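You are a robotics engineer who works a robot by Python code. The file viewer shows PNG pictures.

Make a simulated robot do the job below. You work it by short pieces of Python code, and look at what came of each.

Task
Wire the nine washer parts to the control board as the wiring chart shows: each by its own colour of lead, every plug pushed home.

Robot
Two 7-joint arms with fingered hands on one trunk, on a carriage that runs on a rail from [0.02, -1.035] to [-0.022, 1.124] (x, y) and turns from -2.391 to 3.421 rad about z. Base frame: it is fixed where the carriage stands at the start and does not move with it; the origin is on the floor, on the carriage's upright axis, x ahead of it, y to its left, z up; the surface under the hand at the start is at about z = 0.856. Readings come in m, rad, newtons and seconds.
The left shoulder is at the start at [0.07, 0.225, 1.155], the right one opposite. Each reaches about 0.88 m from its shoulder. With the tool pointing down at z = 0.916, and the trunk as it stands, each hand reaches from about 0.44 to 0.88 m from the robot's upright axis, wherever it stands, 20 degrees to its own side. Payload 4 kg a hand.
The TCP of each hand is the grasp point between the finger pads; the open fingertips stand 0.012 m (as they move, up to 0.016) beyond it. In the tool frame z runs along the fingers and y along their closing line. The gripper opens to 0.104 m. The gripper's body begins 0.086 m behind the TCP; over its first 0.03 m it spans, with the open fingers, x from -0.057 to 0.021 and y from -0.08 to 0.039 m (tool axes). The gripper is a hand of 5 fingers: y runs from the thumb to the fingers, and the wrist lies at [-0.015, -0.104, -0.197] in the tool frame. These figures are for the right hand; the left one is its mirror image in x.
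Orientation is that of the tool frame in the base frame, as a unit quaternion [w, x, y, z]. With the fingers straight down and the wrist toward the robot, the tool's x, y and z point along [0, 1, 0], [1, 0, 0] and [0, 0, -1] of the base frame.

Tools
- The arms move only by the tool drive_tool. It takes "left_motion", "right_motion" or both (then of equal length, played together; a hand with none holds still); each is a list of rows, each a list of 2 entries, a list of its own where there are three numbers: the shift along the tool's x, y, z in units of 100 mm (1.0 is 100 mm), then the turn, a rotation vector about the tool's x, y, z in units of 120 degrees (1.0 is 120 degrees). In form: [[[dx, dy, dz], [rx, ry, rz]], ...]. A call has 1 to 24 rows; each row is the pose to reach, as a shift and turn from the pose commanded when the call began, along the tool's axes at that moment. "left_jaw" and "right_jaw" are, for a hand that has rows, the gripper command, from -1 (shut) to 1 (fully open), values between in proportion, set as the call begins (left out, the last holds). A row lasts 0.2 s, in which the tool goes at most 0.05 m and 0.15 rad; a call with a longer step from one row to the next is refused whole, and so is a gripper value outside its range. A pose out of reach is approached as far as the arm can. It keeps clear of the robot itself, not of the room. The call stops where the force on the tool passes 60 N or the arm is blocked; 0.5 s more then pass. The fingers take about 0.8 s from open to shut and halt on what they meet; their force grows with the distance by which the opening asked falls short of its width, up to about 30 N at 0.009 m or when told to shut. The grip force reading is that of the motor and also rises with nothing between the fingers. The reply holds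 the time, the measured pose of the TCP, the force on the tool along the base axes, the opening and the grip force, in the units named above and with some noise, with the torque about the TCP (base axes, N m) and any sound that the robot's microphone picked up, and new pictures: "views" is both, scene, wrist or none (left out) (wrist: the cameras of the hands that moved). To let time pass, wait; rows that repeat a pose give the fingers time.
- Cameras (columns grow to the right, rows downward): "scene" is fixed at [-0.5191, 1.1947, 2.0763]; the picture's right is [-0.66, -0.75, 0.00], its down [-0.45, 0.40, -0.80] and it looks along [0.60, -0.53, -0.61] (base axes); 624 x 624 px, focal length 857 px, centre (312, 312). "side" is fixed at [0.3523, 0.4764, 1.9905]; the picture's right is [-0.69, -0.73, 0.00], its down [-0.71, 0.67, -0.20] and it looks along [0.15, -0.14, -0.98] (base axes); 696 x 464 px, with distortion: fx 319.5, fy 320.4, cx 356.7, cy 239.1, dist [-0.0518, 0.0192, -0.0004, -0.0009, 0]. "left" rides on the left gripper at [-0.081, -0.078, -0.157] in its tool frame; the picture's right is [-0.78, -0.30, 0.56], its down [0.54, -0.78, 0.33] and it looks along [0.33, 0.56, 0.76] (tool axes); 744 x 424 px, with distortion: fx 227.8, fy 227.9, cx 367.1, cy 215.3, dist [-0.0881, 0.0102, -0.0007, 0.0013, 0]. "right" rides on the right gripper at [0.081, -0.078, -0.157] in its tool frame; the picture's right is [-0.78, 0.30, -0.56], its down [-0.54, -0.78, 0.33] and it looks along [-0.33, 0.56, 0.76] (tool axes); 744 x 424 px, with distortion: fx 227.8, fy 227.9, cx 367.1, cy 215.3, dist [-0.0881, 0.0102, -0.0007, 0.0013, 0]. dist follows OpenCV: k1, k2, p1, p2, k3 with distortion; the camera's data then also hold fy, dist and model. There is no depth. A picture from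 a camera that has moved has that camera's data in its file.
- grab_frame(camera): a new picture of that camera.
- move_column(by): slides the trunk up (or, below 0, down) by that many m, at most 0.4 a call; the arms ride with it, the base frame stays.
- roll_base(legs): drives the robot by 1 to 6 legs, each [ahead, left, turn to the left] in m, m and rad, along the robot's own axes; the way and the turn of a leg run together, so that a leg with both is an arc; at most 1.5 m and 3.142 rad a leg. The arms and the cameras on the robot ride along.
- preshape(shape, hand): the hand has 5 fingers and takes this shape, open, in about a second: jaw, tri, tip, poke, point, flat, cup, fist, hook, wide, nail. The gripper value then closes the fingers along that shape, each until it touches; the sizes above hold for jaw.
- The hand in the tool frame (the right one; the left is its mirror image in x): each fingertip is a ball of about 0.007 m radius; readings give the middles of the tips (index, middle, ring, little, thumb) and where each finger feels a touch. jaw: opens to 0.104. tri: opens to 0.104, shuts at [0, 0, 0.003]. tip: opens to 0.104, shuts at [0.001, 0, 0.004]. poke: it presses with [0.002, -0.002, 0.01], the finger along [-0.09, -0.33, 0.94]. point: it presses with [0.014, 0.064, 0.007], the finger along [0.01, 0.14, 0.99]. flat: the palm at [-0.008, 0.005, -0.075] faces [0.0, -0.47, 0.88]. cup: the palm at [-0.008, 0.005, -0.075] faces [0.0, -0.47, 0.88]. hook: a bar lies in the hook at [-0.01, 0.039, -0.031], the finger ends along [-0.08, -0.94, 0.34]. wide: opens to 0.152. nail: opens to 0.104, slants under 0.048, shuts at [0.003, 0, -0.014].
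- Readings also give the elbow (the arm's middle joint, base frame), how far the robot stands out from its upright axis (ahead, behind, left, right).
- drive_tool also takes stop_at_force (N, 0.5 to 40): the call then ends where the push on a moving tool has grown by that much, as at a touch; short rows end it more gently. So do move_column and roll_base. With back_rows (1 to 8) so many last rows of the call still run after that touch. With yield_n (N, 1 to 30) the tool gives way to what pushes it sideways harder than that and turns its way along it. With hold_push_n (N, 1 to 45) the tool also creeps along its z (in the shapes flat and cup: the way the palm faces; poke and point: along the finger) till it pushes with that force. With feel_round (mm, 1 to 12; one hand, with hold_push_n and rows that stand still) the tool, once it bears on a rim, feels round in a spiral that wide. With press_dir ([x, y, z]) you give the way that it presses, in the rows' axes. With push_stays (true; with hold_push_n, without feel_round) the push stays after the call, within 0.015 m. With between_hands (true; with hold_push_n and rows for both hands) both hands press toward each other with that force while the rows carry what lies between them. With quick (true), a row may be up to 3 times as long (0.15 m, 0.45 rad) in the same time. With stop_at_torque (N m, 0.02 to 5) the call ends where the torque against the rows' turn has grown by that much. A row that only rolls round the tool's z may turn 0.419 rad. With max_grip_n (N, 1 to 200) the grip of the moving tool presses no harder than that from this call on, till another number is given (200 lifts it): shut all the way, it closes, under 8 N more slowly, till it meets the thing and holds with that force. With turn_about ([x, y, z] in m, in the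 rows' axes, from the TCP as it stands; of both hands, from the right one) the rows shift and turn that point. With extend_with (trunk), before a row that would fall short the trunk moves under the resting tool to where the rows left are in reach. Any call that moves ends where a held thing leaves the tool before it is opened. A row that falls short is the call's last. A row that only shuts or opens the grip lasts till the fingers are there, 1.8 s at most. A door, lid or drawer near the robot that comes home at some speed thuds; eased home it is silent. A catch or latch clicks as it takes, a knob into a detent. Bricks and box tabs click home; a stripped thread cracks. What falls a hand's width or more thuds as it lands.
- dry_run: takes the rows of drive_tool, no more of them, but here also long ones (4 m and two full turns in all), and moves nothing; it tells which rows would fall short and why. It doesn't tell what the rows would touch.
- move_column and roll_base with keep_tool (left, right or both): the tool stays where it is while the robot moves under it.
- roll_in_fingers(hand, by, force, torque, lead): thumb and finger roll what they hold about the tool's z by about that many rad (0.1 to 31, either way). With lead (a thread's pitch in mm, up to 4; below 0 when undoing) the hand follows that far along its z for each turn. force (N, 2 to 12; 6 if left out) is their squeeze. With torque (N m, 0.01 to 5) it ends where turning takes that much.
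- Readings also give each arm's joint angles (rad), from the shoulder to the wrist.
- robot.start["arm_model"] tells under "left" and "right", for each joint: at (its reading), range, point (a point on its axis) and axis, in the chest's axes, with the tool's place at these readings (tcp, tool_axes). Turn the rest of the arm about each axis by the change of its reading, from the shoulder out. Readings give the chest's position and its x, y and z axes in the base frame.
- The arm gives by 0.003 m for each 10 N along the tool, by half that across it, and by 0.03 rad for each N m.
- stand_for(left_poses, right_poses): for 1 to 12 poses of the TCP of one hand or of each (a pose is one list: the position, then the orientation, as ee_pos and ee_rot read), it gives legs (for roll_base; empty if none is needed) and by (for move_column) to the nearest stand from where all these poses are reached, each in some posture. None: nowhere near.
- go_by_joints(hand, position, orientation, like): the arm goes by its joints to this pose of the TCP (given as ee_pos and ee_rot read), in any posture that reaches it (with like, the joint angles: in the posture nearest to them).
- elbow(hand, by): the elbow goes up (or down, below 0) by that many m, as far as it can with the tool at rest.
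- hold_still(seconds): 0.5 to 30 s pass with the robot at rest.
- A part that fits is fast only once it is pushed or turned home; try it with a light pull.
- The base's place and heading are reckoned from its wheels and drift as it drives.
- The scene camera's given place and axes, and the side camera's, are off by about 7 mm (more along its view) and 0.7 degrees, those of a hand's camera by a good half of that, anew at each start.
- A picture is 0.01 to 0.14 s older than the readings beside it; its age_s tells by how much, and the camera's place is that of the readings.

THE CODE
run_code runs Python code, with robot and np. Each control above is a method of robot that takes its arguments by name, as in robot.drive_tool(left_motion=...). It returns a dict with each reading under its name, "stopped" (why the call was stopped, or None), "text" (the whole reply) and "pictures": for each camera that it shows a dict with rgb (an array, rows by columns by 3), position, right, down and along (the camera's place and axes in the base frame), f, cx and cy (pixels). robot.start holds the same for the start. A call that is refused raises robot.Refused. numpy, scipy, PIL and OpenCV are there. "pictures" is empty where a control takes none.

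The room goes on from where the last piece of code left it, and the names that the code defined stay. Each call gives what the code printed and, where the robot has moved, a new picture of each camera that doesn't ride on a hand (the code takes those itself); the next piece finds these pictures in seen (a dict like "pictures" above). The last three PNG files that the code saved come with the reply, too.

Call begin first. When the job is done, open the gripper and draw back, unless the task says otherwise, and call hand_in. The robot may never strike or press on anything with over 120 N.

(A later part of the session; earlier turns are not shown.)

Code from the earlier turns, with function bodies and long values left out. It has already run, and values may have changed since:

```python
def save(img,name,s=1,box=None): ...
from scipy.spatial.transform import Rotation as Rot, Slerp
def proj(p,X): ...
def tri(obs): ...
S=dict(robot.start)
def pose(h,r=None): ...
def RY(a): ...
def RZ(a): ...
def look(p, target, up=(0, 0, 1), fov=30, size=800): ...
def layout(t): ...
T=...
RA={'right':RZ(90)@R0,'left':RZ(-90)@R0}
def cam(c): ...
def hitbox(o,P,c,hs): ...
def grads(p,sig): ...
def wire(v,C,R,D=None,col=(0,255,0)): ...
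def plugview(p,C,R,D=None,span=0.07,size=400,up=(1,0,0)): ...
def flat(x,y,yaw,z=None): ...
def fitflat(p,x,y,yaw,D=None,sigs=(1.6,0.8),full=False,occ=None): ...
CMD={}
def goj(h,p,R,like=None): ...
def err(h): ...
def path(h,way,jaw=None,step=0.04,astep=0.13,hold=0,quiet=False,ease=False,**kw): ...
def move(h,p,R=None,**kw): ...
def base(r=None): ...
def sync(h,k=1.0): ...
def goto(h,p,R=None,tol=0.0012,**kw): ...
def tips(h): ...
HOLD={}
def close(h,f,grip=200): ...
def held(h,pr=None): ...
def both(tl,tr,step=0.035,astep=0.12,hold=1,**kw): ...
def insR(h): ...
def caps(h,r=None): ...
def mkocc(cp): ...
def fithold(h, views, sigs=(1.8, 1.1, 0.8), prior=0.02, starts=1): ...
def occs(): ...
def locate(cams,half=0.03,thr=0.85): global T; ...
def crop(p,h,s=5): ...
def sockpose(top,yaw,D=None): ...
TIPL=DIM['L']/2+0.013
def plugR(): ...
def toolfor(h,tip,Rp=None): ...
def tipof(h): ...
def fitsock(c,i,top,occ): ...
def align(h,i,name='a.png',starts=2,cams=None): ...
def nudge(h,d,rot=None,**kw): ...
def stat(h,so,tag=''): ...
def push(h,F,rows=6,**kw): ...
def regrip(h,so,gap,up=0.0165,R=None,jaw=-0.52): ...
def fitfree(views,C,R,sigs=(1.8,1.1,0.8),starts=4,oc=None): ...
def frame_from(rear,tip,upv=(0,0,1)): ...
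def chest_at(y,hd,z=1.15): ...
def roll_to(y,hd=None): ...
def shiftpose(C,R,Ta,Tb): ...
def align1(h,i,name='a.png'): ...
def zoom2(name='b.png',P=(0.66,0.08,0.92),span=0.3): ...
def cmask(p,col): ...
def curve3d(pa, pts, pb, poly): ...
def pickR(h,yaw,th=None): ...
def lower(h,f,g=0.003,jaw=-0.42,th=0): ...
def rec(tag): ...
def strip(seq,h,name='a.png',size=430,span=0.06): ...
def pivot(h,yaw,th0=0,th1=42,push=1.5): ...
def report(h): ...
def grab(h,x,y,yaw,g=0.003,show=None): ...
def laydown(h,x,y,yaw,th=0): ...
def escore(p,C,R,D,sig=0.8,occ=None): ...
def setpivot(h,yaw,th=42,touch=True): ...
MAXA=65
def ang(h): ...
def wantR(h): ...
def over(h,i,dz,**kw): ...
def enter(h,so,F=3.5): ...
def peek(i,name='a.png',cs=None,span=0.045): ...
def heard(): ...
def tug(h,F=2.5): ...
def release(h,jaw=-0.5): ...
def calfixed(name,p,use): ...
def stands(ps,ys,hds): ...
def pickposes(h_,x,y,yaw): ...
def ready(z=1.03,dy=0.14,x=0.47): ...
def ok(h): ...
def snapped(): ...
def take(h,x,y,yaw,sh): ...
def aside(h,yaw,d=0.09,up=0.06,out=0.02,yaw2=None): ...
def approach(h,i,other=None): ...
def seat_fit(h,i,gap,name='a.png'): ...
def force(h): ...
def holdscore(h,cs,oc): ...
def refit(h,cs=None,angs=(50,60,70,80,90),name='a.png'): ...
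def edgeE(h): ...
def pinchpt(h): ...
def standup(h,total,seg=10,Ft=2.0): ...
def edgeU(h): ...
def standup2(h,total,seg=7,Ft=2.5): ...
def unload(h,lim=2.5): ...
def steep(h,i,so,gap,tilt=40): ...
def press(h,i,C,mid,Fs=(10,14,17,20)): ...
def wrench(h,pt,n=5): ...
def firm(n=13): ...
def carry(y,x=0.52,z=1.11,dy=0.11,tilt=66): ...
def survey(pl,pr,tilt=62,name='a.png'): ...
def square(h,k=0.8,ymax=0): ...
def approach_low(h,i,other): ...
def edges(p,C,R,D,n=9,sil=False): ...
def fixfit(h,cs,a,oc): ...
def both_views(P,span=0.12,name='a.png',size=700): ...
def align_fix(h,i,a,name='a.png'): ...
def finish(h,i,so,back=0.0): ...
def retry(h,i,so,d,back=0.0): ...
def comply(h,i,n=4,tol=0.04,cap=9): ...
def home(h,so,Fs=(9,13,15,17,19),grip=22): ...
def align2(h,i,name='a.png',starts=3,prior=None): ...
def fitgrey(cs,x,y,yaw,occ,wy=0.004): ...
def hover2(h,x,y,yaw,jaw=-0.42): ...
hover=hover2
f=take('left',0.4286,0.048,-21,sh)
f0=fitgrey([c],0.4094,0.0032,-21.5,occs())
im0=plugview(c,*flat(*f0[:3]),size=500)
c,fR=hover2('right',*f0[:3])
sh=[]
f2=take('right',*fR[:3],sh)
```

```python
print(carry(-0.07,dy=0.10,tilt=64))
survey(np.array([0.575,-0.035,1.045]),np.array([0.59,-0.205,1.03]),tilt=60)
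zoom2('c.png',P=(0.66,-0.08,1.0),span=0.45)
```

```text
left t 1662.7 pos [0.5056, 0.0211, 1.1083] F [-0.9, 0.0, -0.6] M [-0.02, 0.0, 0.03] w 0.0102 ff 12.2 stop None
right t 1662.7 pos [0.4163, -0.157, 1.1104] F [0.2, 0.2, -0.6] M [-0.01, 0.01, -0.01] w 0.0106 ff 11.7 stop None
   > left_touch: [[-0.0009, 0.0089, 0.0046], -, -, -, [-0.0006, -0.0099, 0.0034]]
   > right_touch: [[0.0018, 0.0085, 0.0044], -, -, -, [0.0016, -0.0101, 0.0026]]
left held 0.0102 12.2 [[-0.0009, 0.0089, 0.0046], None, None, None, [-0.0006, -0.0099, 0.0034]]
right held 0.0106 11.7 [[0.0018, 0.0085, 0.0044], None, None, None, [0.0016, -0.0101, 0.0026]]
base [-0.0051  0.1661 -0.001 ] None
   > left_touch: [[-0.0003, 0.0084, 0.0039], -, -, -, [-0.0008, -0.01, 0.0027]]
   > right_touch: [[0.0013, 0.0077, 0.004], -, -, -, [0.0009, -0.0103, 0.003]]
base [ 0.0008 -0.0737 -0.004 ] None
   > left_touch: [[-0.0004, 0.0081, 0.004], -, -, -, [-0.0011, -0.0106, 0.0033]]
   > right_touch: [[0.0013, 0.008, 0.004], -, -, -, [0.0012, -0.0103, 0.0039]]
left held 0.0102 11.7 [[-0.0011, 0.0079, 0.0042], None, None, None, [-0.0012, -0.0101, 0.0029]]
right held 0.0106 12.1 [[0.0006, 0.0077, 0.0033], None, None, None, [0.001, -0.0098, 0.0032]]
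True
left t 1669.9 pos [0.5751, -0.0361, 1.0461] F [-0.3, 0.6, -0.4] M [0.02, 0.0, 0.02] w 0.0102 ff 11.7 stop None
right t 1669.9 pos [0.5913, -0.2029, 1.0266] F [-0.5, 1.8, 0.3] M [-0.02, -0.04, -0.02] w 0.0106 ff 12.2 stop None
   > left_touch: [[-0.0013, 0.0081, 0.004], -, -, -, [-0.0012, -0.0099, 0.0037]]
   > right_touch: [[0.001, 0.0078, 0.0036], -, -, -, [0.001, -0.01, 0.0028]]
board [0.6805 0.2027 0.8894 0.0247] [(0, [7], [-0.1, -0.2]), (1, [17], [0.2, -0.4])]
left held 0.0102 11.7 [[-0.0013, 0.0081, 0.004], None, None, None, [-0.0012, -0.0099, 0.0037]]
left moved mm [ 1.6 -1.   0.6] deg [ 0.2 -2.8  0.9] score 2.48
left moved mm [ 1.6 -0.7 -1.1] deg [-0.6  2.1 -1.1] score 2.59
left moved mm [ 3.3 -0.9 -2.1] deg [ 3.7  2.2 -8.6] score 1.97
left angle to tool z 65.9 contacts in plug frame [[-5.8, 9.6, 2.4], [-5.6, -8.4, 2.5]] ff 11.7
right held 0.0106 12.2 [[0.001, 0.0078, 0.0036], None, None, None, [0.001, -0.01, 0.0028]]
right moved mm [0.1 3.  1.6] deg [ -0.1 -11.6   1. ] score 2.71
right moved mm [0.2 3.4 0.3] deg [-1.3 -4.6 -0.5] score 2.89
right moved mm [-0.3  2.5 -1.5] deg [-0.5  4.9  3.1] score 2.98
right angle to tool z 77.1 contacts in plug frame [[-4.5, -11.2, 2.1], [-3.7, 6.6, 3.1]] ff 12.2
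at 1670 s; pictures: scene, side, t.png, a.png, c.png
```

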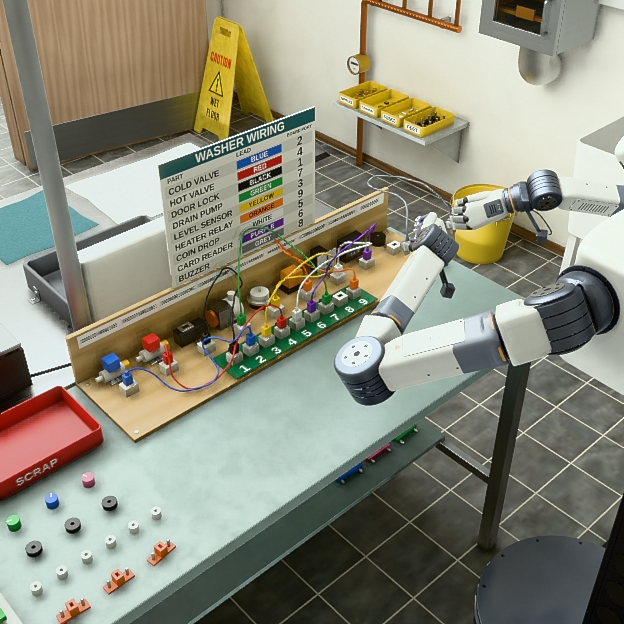

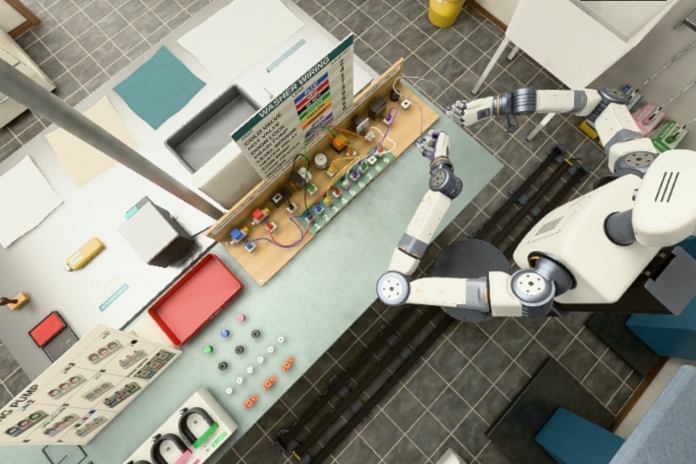

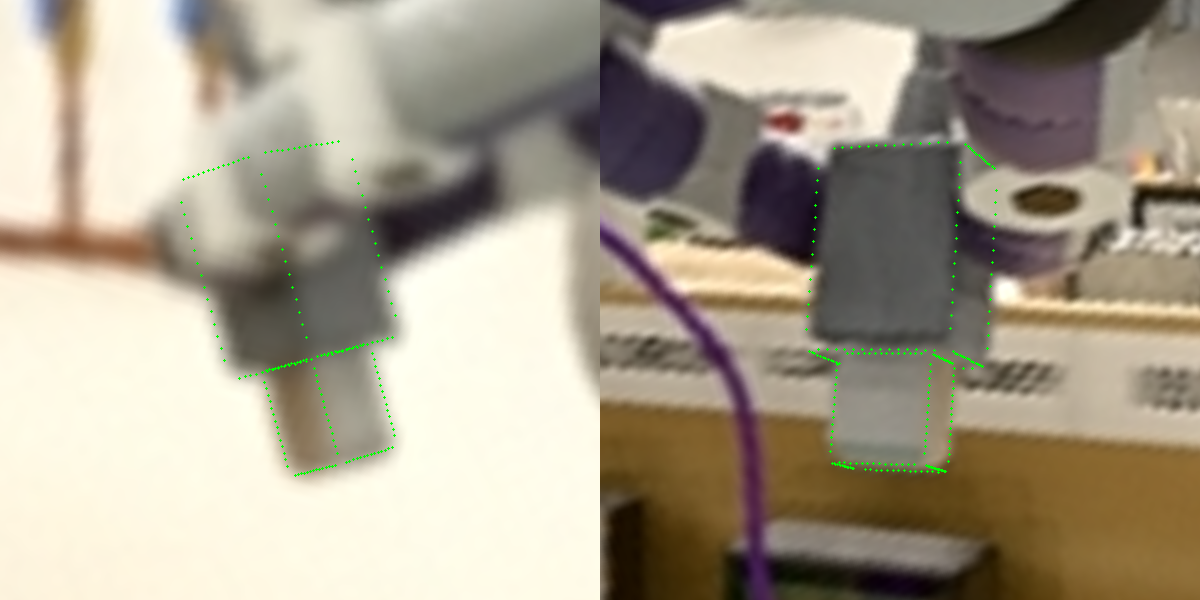

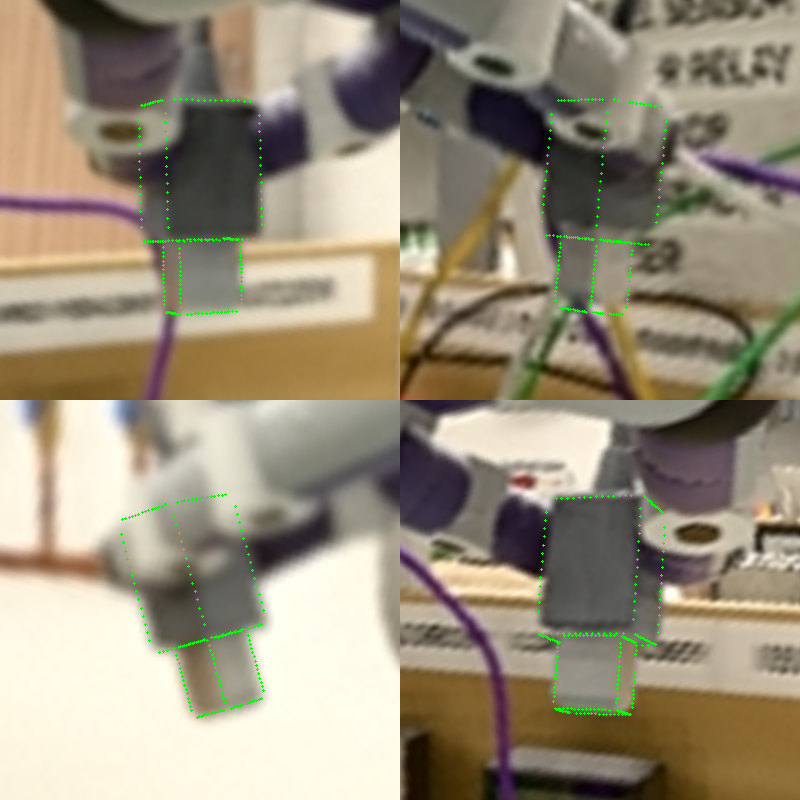

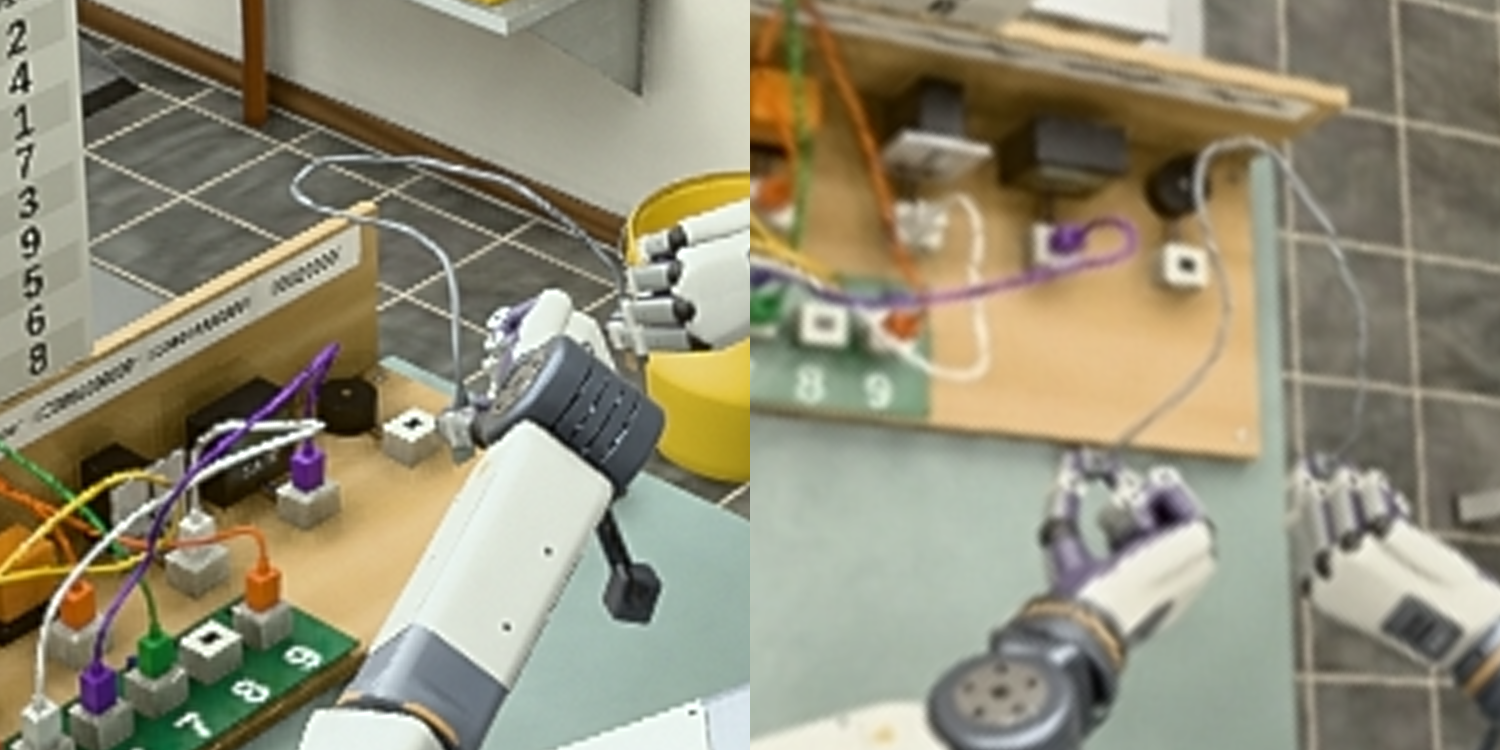

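```python
def wantR(h): return RZ(np.degrees(T[3]))@RY(float(np.clip(ang(h)-MAXA,0,LEAN)))@RZ(-np.degrees(T[3]))@plugR()
LEAN=11
move('left',np.array([0.585,-0.05,1.03]),RZ(-8)@RY(-54)@RA['left'],step=0.012,astep=0.07,quiet=True,stop_at_force=5)
h='right'; i=17
p,R=toolfor(h,layout(T)[i]+[0,0,0.035],wantR(h))
both((np.array([0.61,-0.06,1.0]),CMD['left'][1]),(p+[-0.02,0,0.005],R),step=0.012,astep=0.06,stop_at_force=6)
if not S['stopped']:
    over(h,i,0.02,step=0.012,stop_at_force=5); over(h,i,0.008,step=0.008,stop_at_force=5)
    ok('left'); ok('right')
    so=align2(h,i)
```

```text
left t 1679.1 pos [0.6096, -0.0597, 0.9985] F [-0.8, 0.9, -0.5] M [-0.03, -0.01, 0.01] w 0.0098 ff 11.9 stop None
right t 1679.1 pos [0.7467, -0.193, 0.9534] F [-0.2, -0.7, 0.0] M [-0.05, 0.03, 0.04] w 0.0098 ff 12.2 stop None
   > left_touch: [[-0.0003, 0.0094, 0.0038], -, -, -, [-0.0014, -0.009, 0.0032]]
   > right_touch: [[0.0005, 0.0094, 0.0039], -, -, -, [0.0013, -0.008, 0.0026]]
left held 0.0098 11.9 [[-0.0009, 0.0091, 0.0047], None, None, None, [-0.0002, -0.009, 0.0032]]
right held 0.0109 11.6 [[0.001, 0.0085, 0.0041], None, None, None, [0.0009, -0.0099, 0.0028]]
socket seen off by [ 1.9 -0.4]; socket seen off by [0.1 0.3]; right moved mm [-0.3 -0.9 -0.3] deg [ 0.2 -8.5  0.5] score 2.39
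socket-layout [-1.9 -1.   0.6] [0.2 0.4] tip-socket [-1.9  2.7  8.3] rot [-0.9 19.3 -0.1]
right angle to tool z 85.6 contacts in plug frame [[-3.8, -10.9, 2.5], [-2.9, 7.5, 3.8]] ff 11.6
at 1684 s; pictures: scene, side, a.png
```

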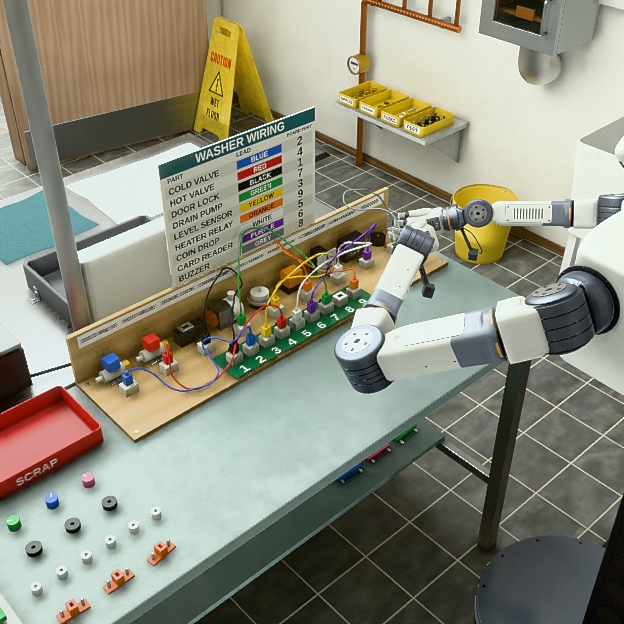

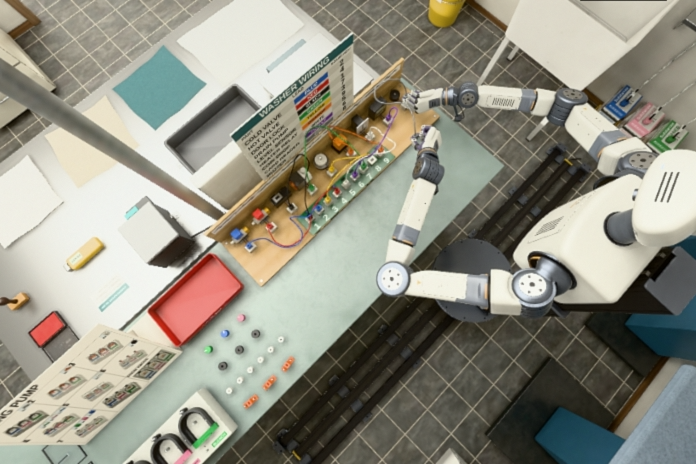

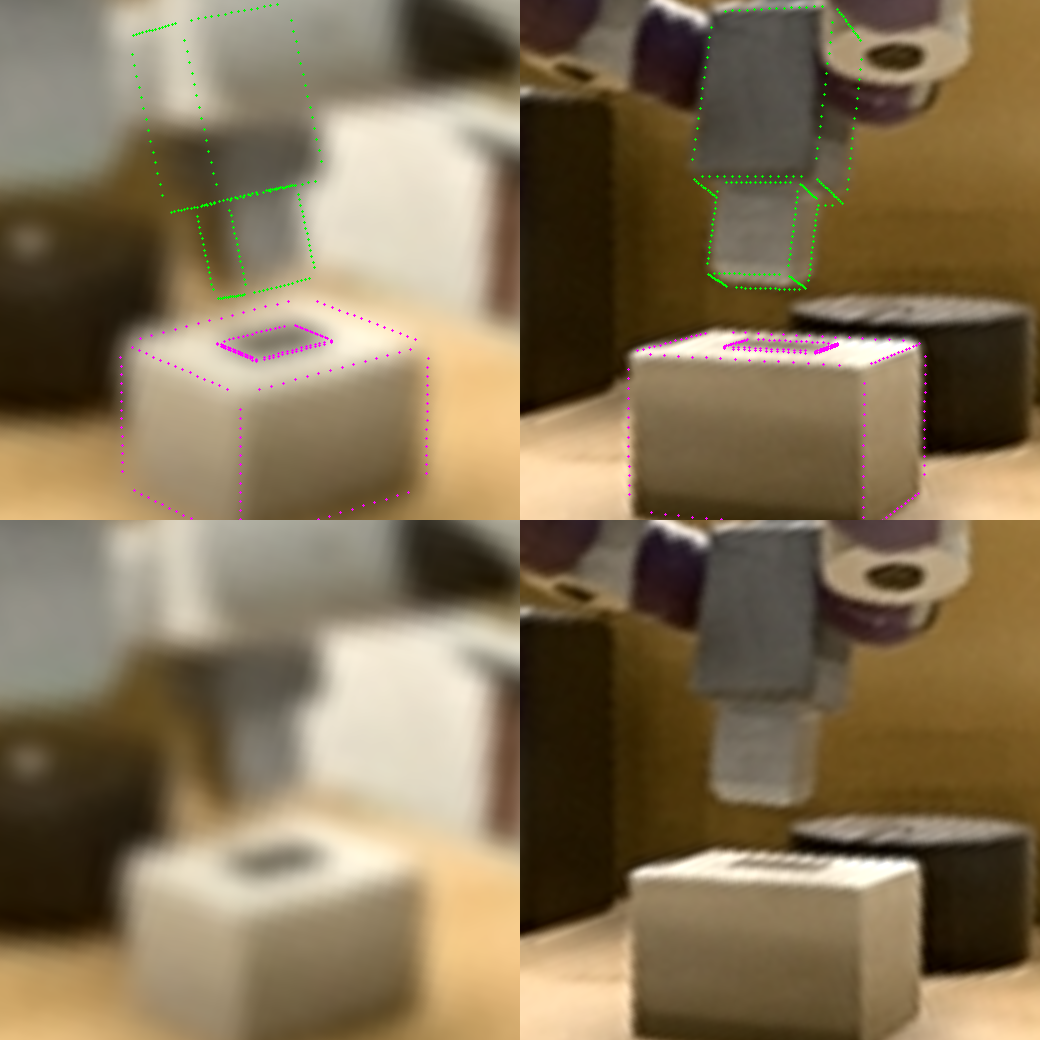

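```python
h='right'; i=17
cs=[cam('left'),cam('right')]; oc=occs(); top=layout(T)[i]; ts=[fitsock(c,i,top,oc)[0] for c in cs]
so,e=tri([(c,proj(c,t)[0]) for c,t in zip(cs,ts)]); print((so-top)*1000,e)
rows=[]; HS={}
for a in (70,76,82):
    H,sc,v=fixfit(h,cs,a,oc); HOLD[h]=H; HS[a]=H; C,R=held(h)
    print(a,round(sc,2),v.round(1),'tip-socket',((tipof(h)-so)*1000).round(1),'rot',np.degrees(Rot.from_matrix(R@plugR().T).as_rotvec()).round(1))
    ims=[]
    for c in cs:
        v=look(c,top+[0,0,0.018],(0,0,1),np.degrees(2*np.arctan(0.028/np.linalg.norm(top-c['position']))),440); ims.append(wire(v,C,R))
    rows.append(np.vstack(ims))
save(np.hstack(rows),'a.png')
```

```text
[-1.9089 -0.883   0.2867] [0.17205622240077414, 0.3850806284125104]
70 2.1 [-0.6  2.6  1.  -0.2 -0.4] tip-socket [2.7 4.1 8. ] rot [ 4.2  3.8 -0.4]
76 2.1 [-0.4  2.3 -0.1 -0.5  0.4] tip-socket [0.7 3.4 7.9] rot [1.8 9.7 0.7]
82 2.19 [-0.6  1.9 -1.5 -0.2  1.1] tip-socket [-0.8  2.9  8.3] rot [-0.4 15.7  0.3]
at 1684 s; pictures: a.png
```

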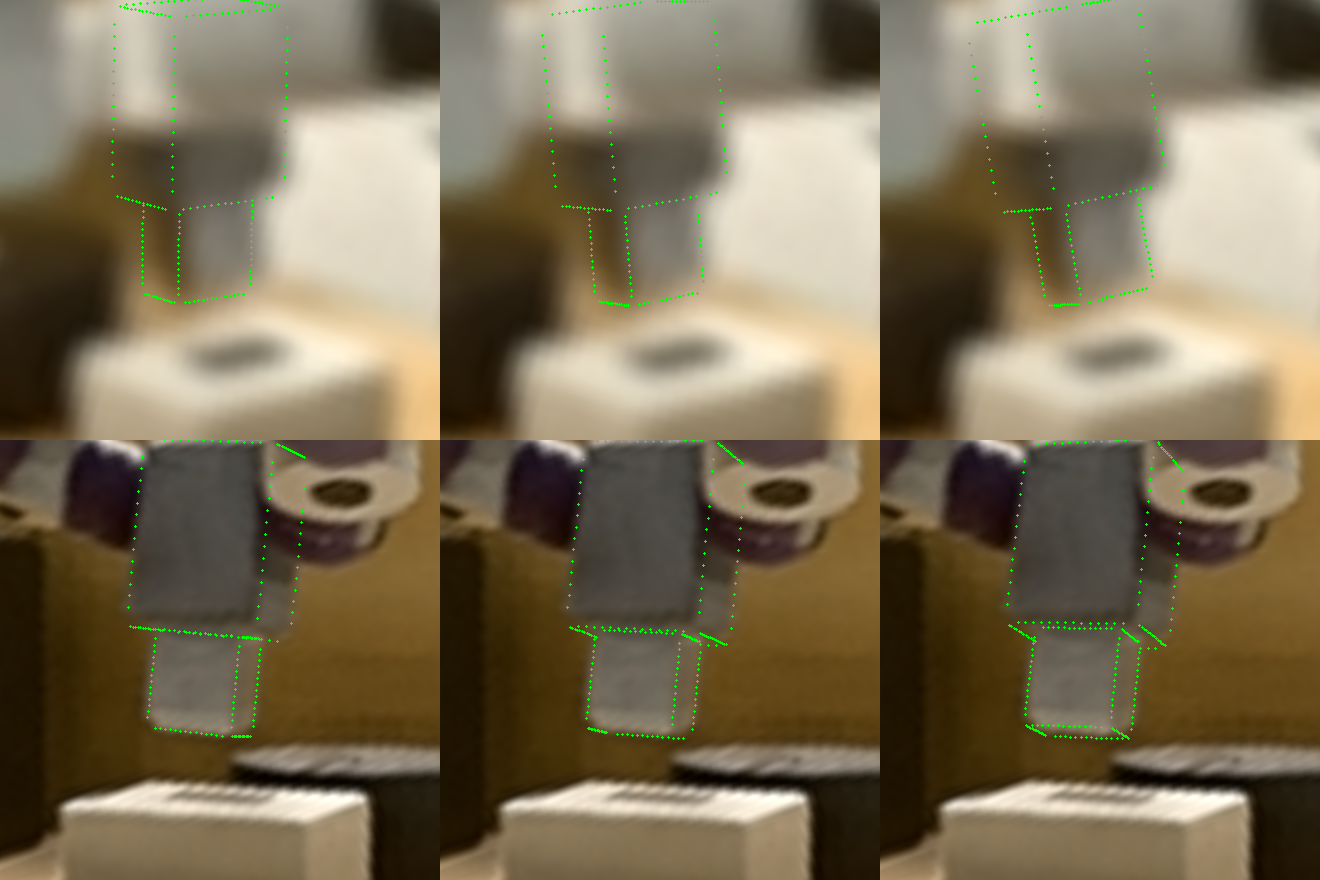

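```python
HOLD[h]=fixfit(h,cs,78,oc)[0]
d=so-tipof(h); nudge(h,[d[0],d[1],d[2]+0.0045],step=0.002,hold=2)
so=align_fix(h,17,78); report(h)
```

```text
socket seen off by [ 1.8 -0.4]; socket seen off by [0.7 0.8]; 2.101725892434407 [ 1.6  1.9  0.2 -0.1  0.8]
socket-layout [-1.5 -1.2  0.4] [0.3 0.8] tip-socket [-0.3 -0.5  4.2] rot [ 0.5 11.7 -0.2]
right angle to tool z 78.0 contacts in plug frame [[-6.2, -10.6, 0.7], [-5.2, 7.3, 0.8]] ff 12.0
at 1685 s; pictures: scene, side, a.png
```

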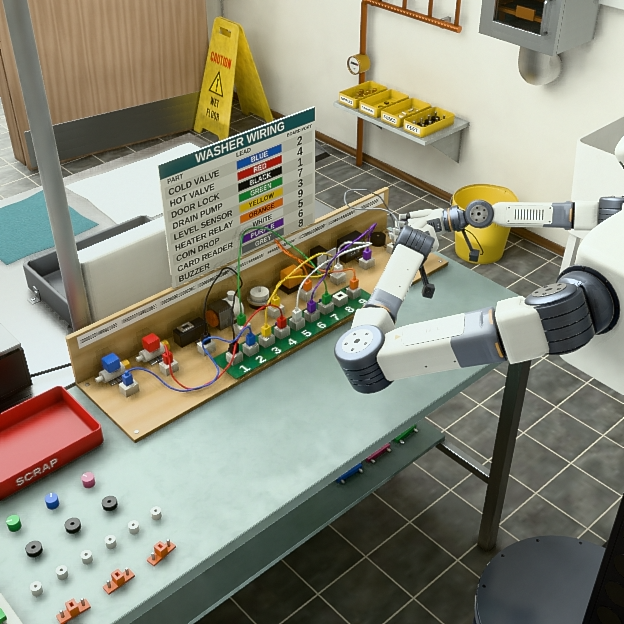

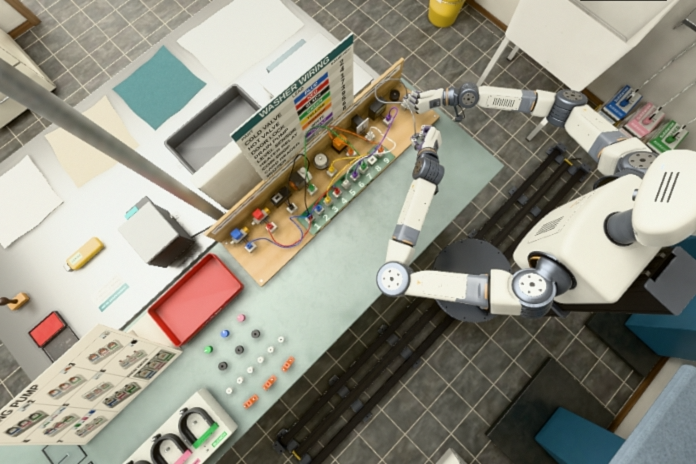

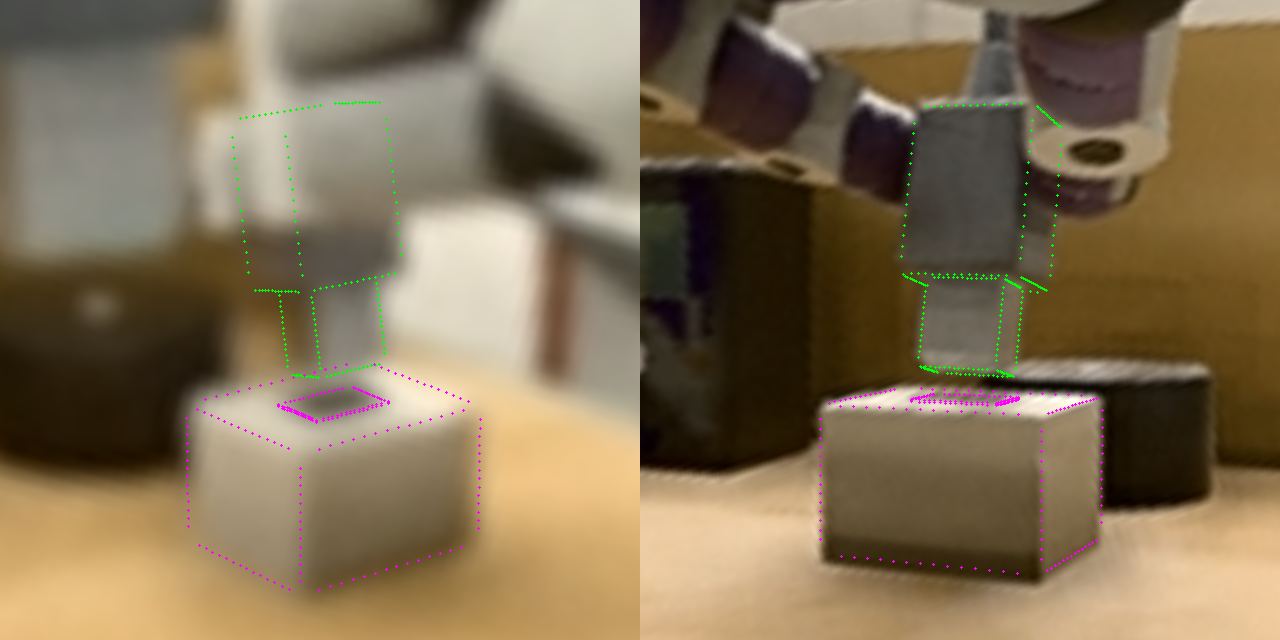

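```python
h='right'
d=enter(h,so,F=3); print('in by',d*1000)
if d>0.0015:
    nudge(h,[-0.0055,0,-0.001],step=0.001,stop_at_force=3); stat(h,so,'upright')
peek(17,span=0.035)
```

```text
above tip-socket [-0.8 -0.1  1.5] F [-0.5, 0.0, 0.4] w 0.0109 ff 11.7 [[0.0012, 0.0079, 0.0035], None, None, None, [0.0018, -0.0103, 0.0037]] [] 
in tip-socket [-1.6  0.9 -3. ] F [1.1, -0.7, 2.7] w 0.0108 ff 12.1 [[0.0016, 0.0079, 0.0043], None, None, None, [0.0004, -0.0098, 0.0024]] [] stopped in row 8 (right hand): the force on the tool changed by as much as was asked; the 
in by 3.045300432020892
upright tip-socket [-6.2 -0.4 -4. ] F [1.4, 0.4, 2.9] w 0.0104 ff 12.5 [[0.0014, 0.008, 0.0034], None, None, None, [0.001, -0.0105, 0.0025]] []
at 1689 s; pictures: scene, side, a.png
```

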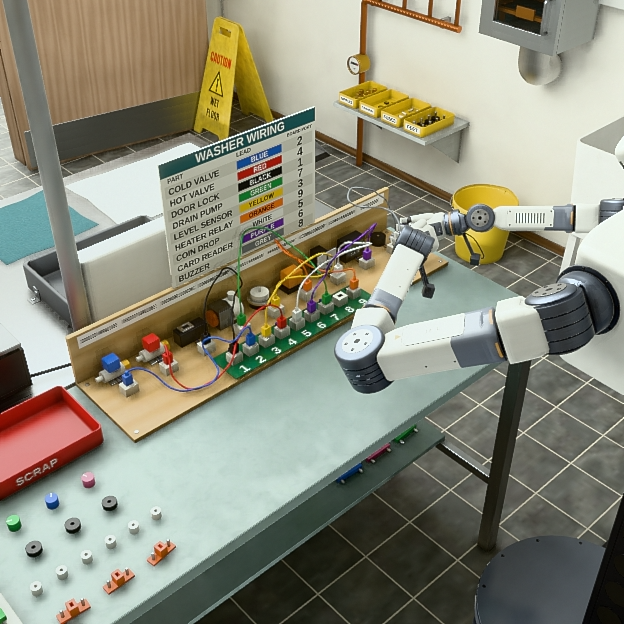

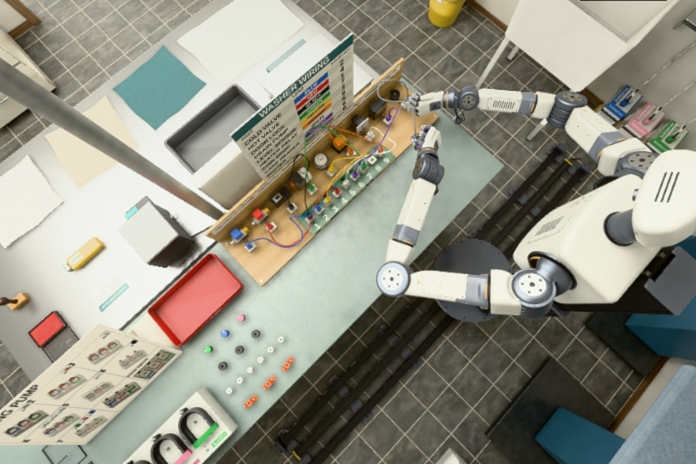

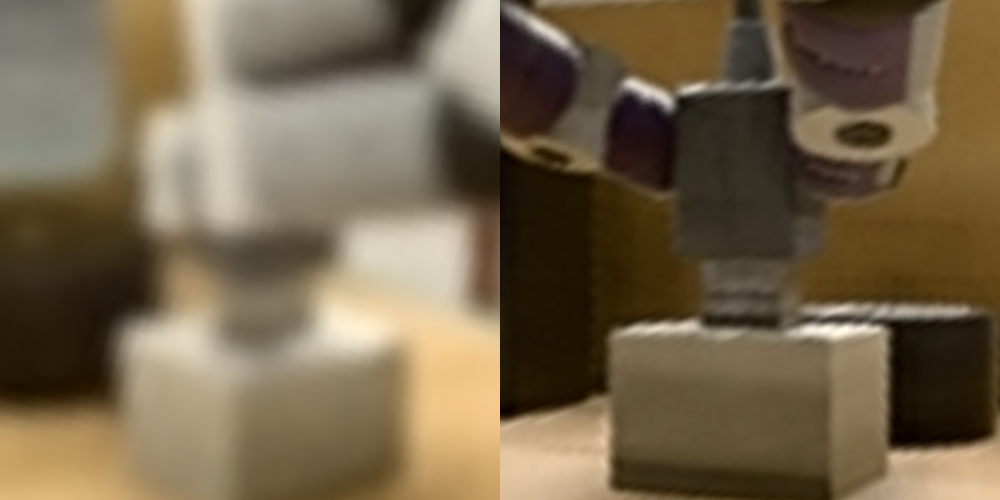

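```python
h='right'
pp,RR=pose(h); Rp=plugR(); C=so+[0,0,-0.0035+TIPL]; HOLD[h]=(RR.T@(C-pp),RR.T@Rp)
def finish_in(h,i,so):
    r=False
    push(h,7,rows=6); stat(h,so,7); d=(so-tipof(h))[2]
    if d<0.0062:
        for rot in([0,0,-4],[0,0,8]):
            CMD[h]=pose(h); nudge(h,[0,0,0],rot=rot,astep=0.04,hold=1); push(h,7,rows=5); stat(h,so,rot); d=(so-tipof(h))[2]
            if d>0.0062: break
    if d>0.0062:
        r=home(h,so); print('home',r)
        if r: r=tug(h); print('holds',r)
    peek(i,span=0.035); return r
r=finish_in(h,17,so); ok('left')
```

```text
7 tip-socket [-0.3  1.6 -7.8] F [1.25, -0.1, 3.9] w 0.0103 ff 12.0 [[0.0013, 0.0084, 0.0037], None, None, None, [0.0005, -0.0094, 0.0036]] [] 
9 tip-socket [-1.2  0.8 -8.5] F [1.29, -0.33, 6.53] w 0.0094 ff 22.3 [[-0.0002, 0.0087, 0.0036], None, None, None, [0.0002, -0.0091, 0.0028]] [] 
13 tip-socket [ -0.5  -0.2 -14.5] F [0.95, -0.78, 9.94] w 0.0097 ff 21.6 [[-0.0002, 0.009, 0.0035], None, None, None, [0.0005, -0.009, 0.0028]] ['heard: snap'] 
seat tip-socket [ -0.2   0.6 -14.7] F [1.38, -1.07, 10.45] w 0.0097 ff 21.6 [[0.0002, 0.0092, 0.0042], None, None, None, [-0.0002, -0.0088, 0.0037]] [] 
home True
tug: force -2.83 rose mm 1.0 [] steps 5
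holds True
left held 0.0098 11.7 [[-0.0013, 0.0097, 0.0041], None, None, None, [-0.0003, -0.0089, 0.0035]]
at 1699 s; pictures: scene, side, a.png
```

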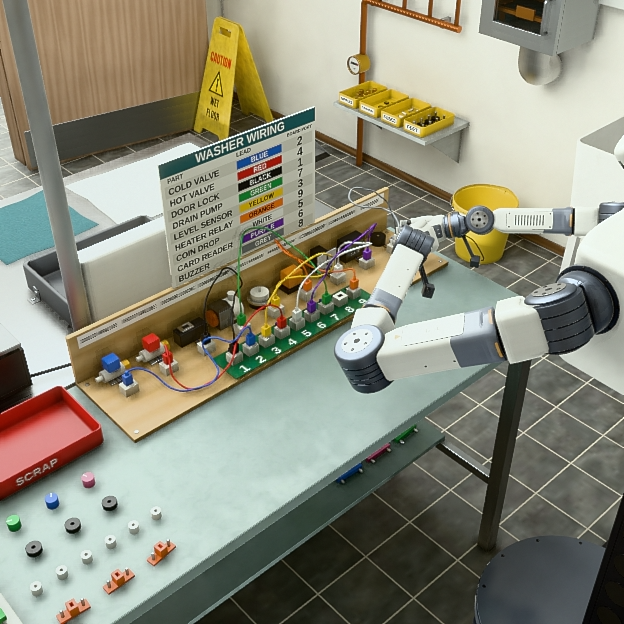

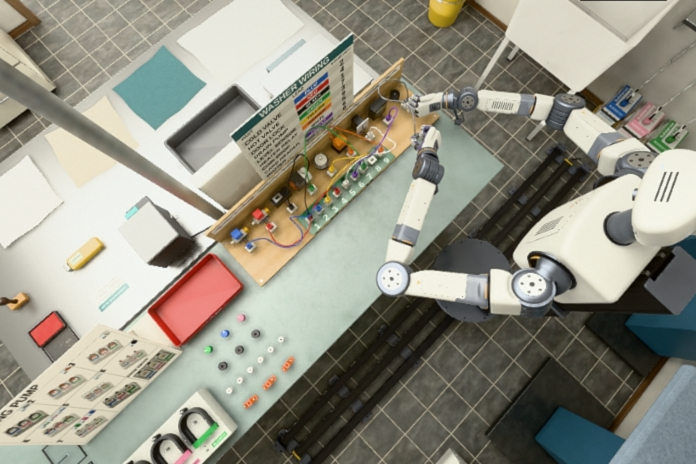

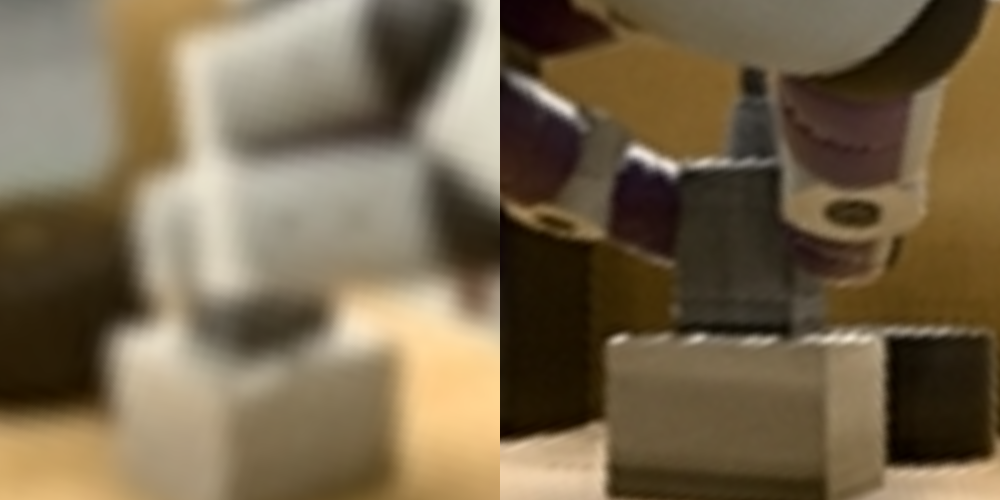

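```python
release('right')
move('right',np.array([0.55,-0.21,0.98]),insR('right'),step=0.015,astep=0.07,quiet=True,stop_at_force=6); print(S['stopped'])
peek(17,'b.png')
both((np.array([0.58,0.045,1.0]),RY(-58)@RA['left']),(np.array([0.54,-0.11,0.995]),insR('right')),step=0.012,astep=0.07,stop_at_force=5)
ok('left'); refit('left',angs=(56,66,78))
zoom2('c.png',P=(0.68,-0.04,0.98),span=0.42)
```

```text
None
left t 1713.2 pos [0.5787, 0.045, 1.0002] F [-0.6, -1.5, -1.5] M [0.04, 0.05, 0.0] w 0.0081 ff 12.1 stop None
right t 1713.2 pos [0.5413, -0.109, 0.9945] F [0.6, 0.5, -0.3] M [0.01, 0.02, 0.02] w 0.0277 ff 0.1 stop None
   > left_touch: [[-0.0006, 0.0088, 0.0044], -, -, -, [-0.0013, -0.0089, 0.0025]]
left held 0.0081 12.1 [[-0.0006, 0.0088, 0.0044], None, None, None, [-0.0013, -0.0089, 0.0025]]
left moved mm [ 2.6 -0.9  0.3] deg [ 2.2 -8.8  4.6] score 2.15
left moved mm [ 2.  -0.8 -1.2] deg [-0.4 -1.3  1.9] score 2.37
left moved mm [ 1.6 -0.6 -2.2] deg [ 1.5  3.8 -3.4] score 2.21
left angle to tool z 67.3 contacts in plug frame [[-5.6, 9.9, 1.9], [-6.2, -7.8, 3.8]] ff 12.1
at 1713 s; pictures: scene, side, b.png, a.png, c.png
```

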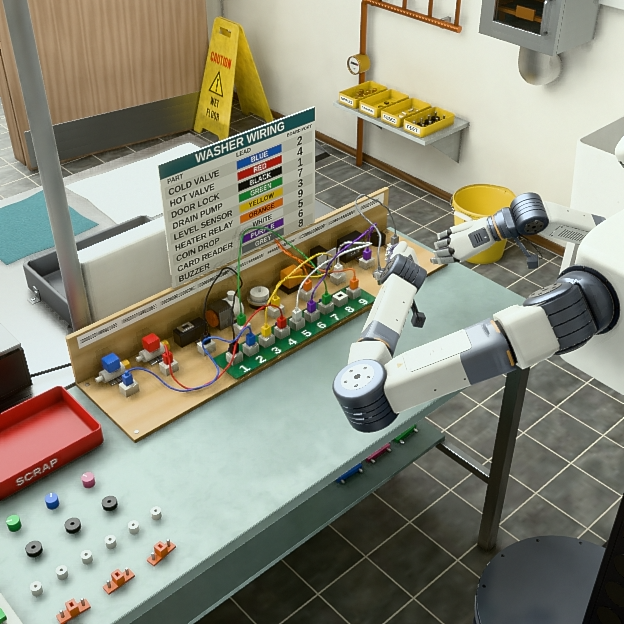

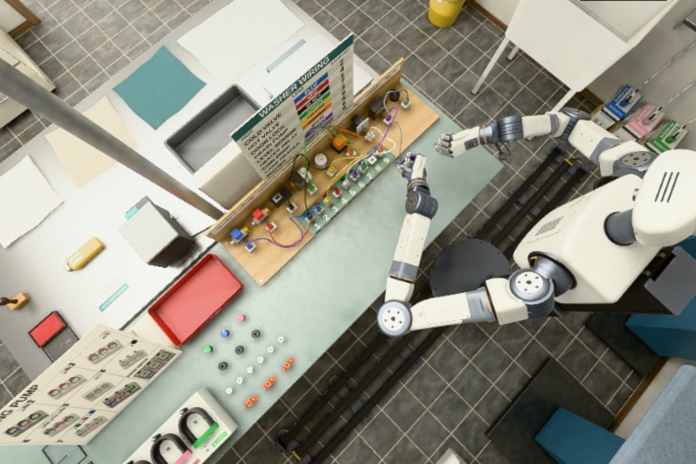

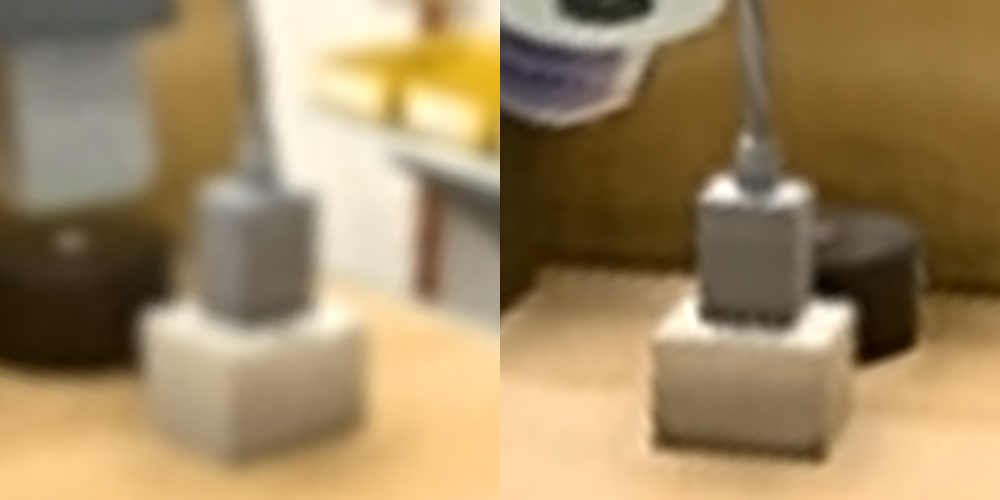

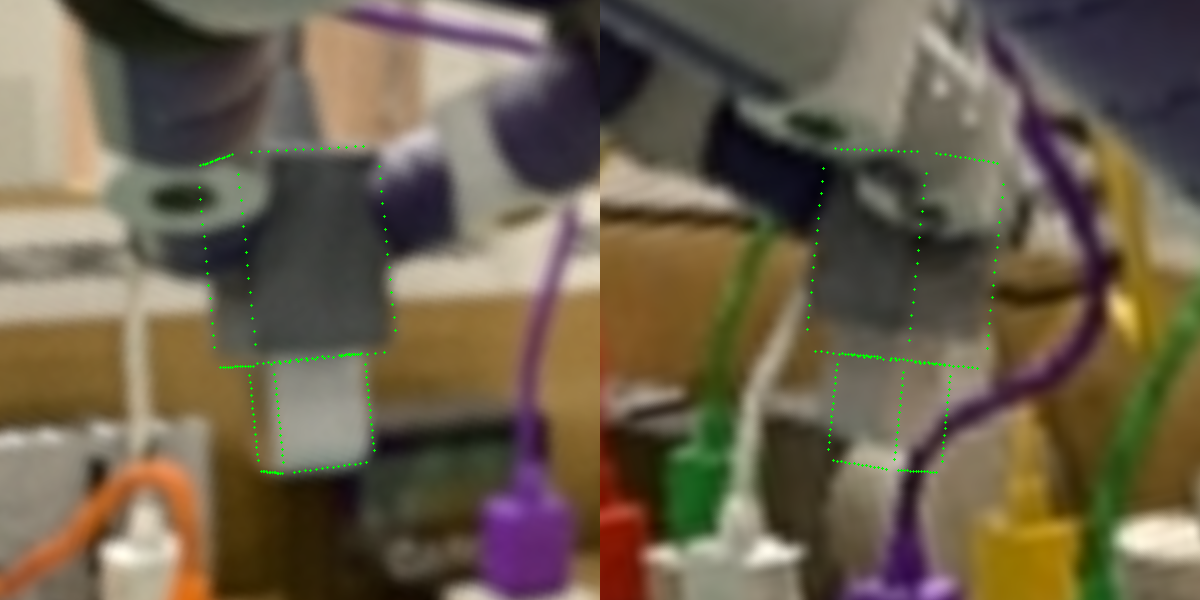

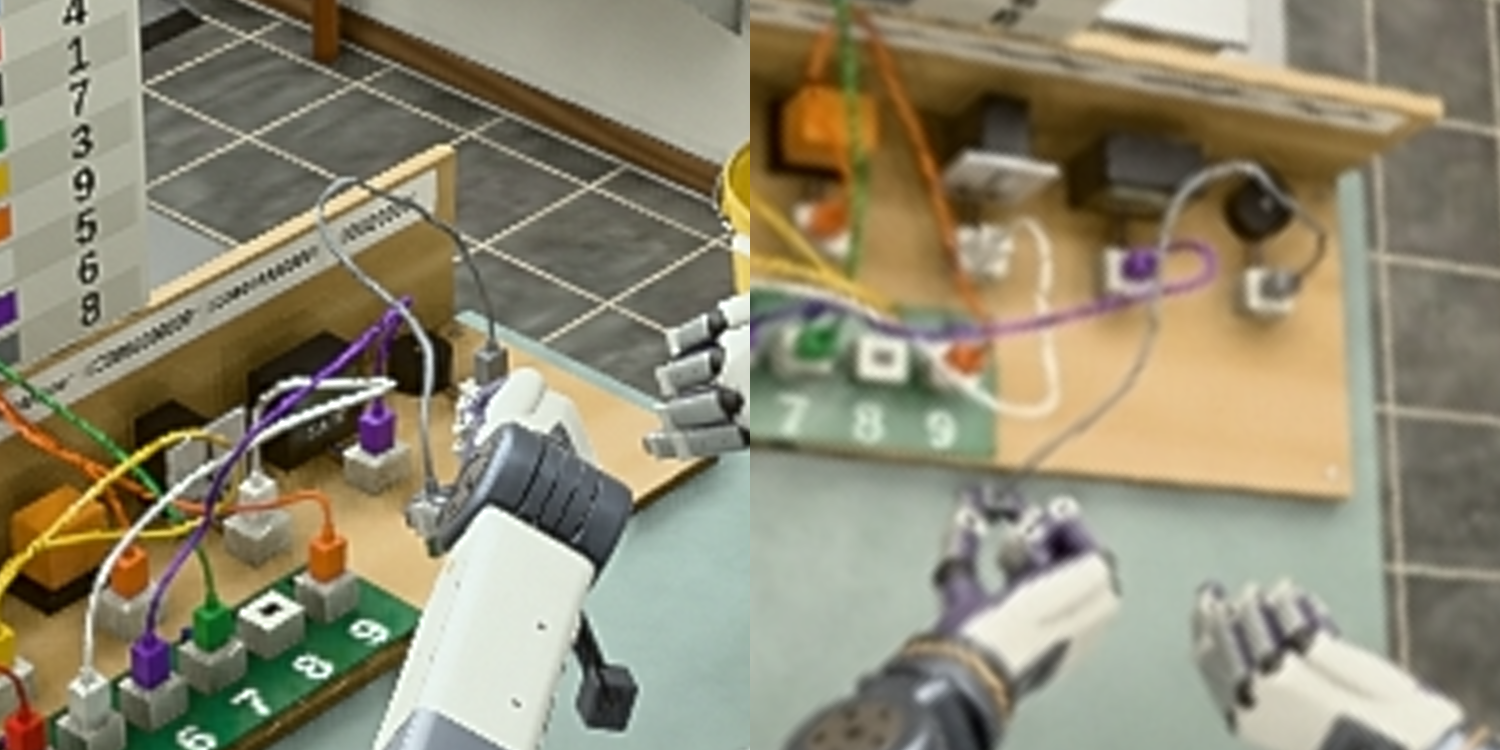

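```python
LEAN=5
so=approach_low('left',7,np.array([0.575,-0.085,0.985]))
if so is not None: so=align2('left',7,name='b.png')
zoom2('c.png',P=(0.68,-0.03,0.96),span=0.42)
```

```text
left t 1715.0 pos [0.5762, 0.0663, 0.9982] F [0.3, -0.6, -0.7] M [0.01, 0.0, -0.01] w 0.0081 ff 12.2 stop None
right t 1715.0 pos [0.5541, -0.0854, 1.0045] F [-0.3, 0.6, -0.6] M [0.0, -0.03, 0.0] w 0.0277 ff 0.1 stop None
   > left_touch: [[-0.0007, 0.0093, 0.0045], -, -, -, [-0.0006, -0.0088, 0.0036]]
left t 1717.6 pos [0.5892, 0.0673, 0.9522] F [-0.5, -0.1, -0.5] M [0.0, -0.01, -0.02] w 0.0081 ff 12.0 stop None
right t 1717.6 pos [0.5749, -0.0841, 0.9842] F [0.3, -1.1, -0.8] M [-0.01, 0.02, 0.0] w 0.0277 ff 0.0 stop None
   > left_touch: [[-0.0005, 0.0089, 0.0037], -, -, -, [-0.0011, -0.0096, 0.0023]]
left held 0.0089 12.5 [[-0.0011, 0.0098, 0.0043], None, None, None, [-0.0013, -0.0089, 0.0035]]
socket seen off by [-1.3 -0.4]; socket seen off by [2.3 2.1]; left moved mm [ 0.1  0.8 -0.8] deg [-0.5  0.9 -2.2] score 2.05
socket-layout [3.8 0.2 0.1] [1.2 0.6] tip-socket [-3.8  0.4  7.6] rot [2.2 1.  0.6]
left angle to tool z 66.3 contacts in plug frame [[-5.7, 9.8, 3.0], [-5.7, -8.9, 3.5]] ff 12.5
socket seen off by [-1.3 -0.4]; socket seen off by [2.3 2.1]; left moved mm [ 0.5 -0.1  0. ] deg [-0.4 -0.7  0.9] score 2.29
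socket-layout [ 3.6 -0.  -0.9] [1.2 0.6] tip-socket [-3.8  0.4  8. ] rot [1.3 1.7 1. ]
left angle to tool z 67.0 contacts in plug frame [[-6.0, 10.0, 3.1], [-6.4, -8.7, 3.5]] ff 12.5
at 1724 s; pictures: scene, side, a.png, b.png, c.png
```

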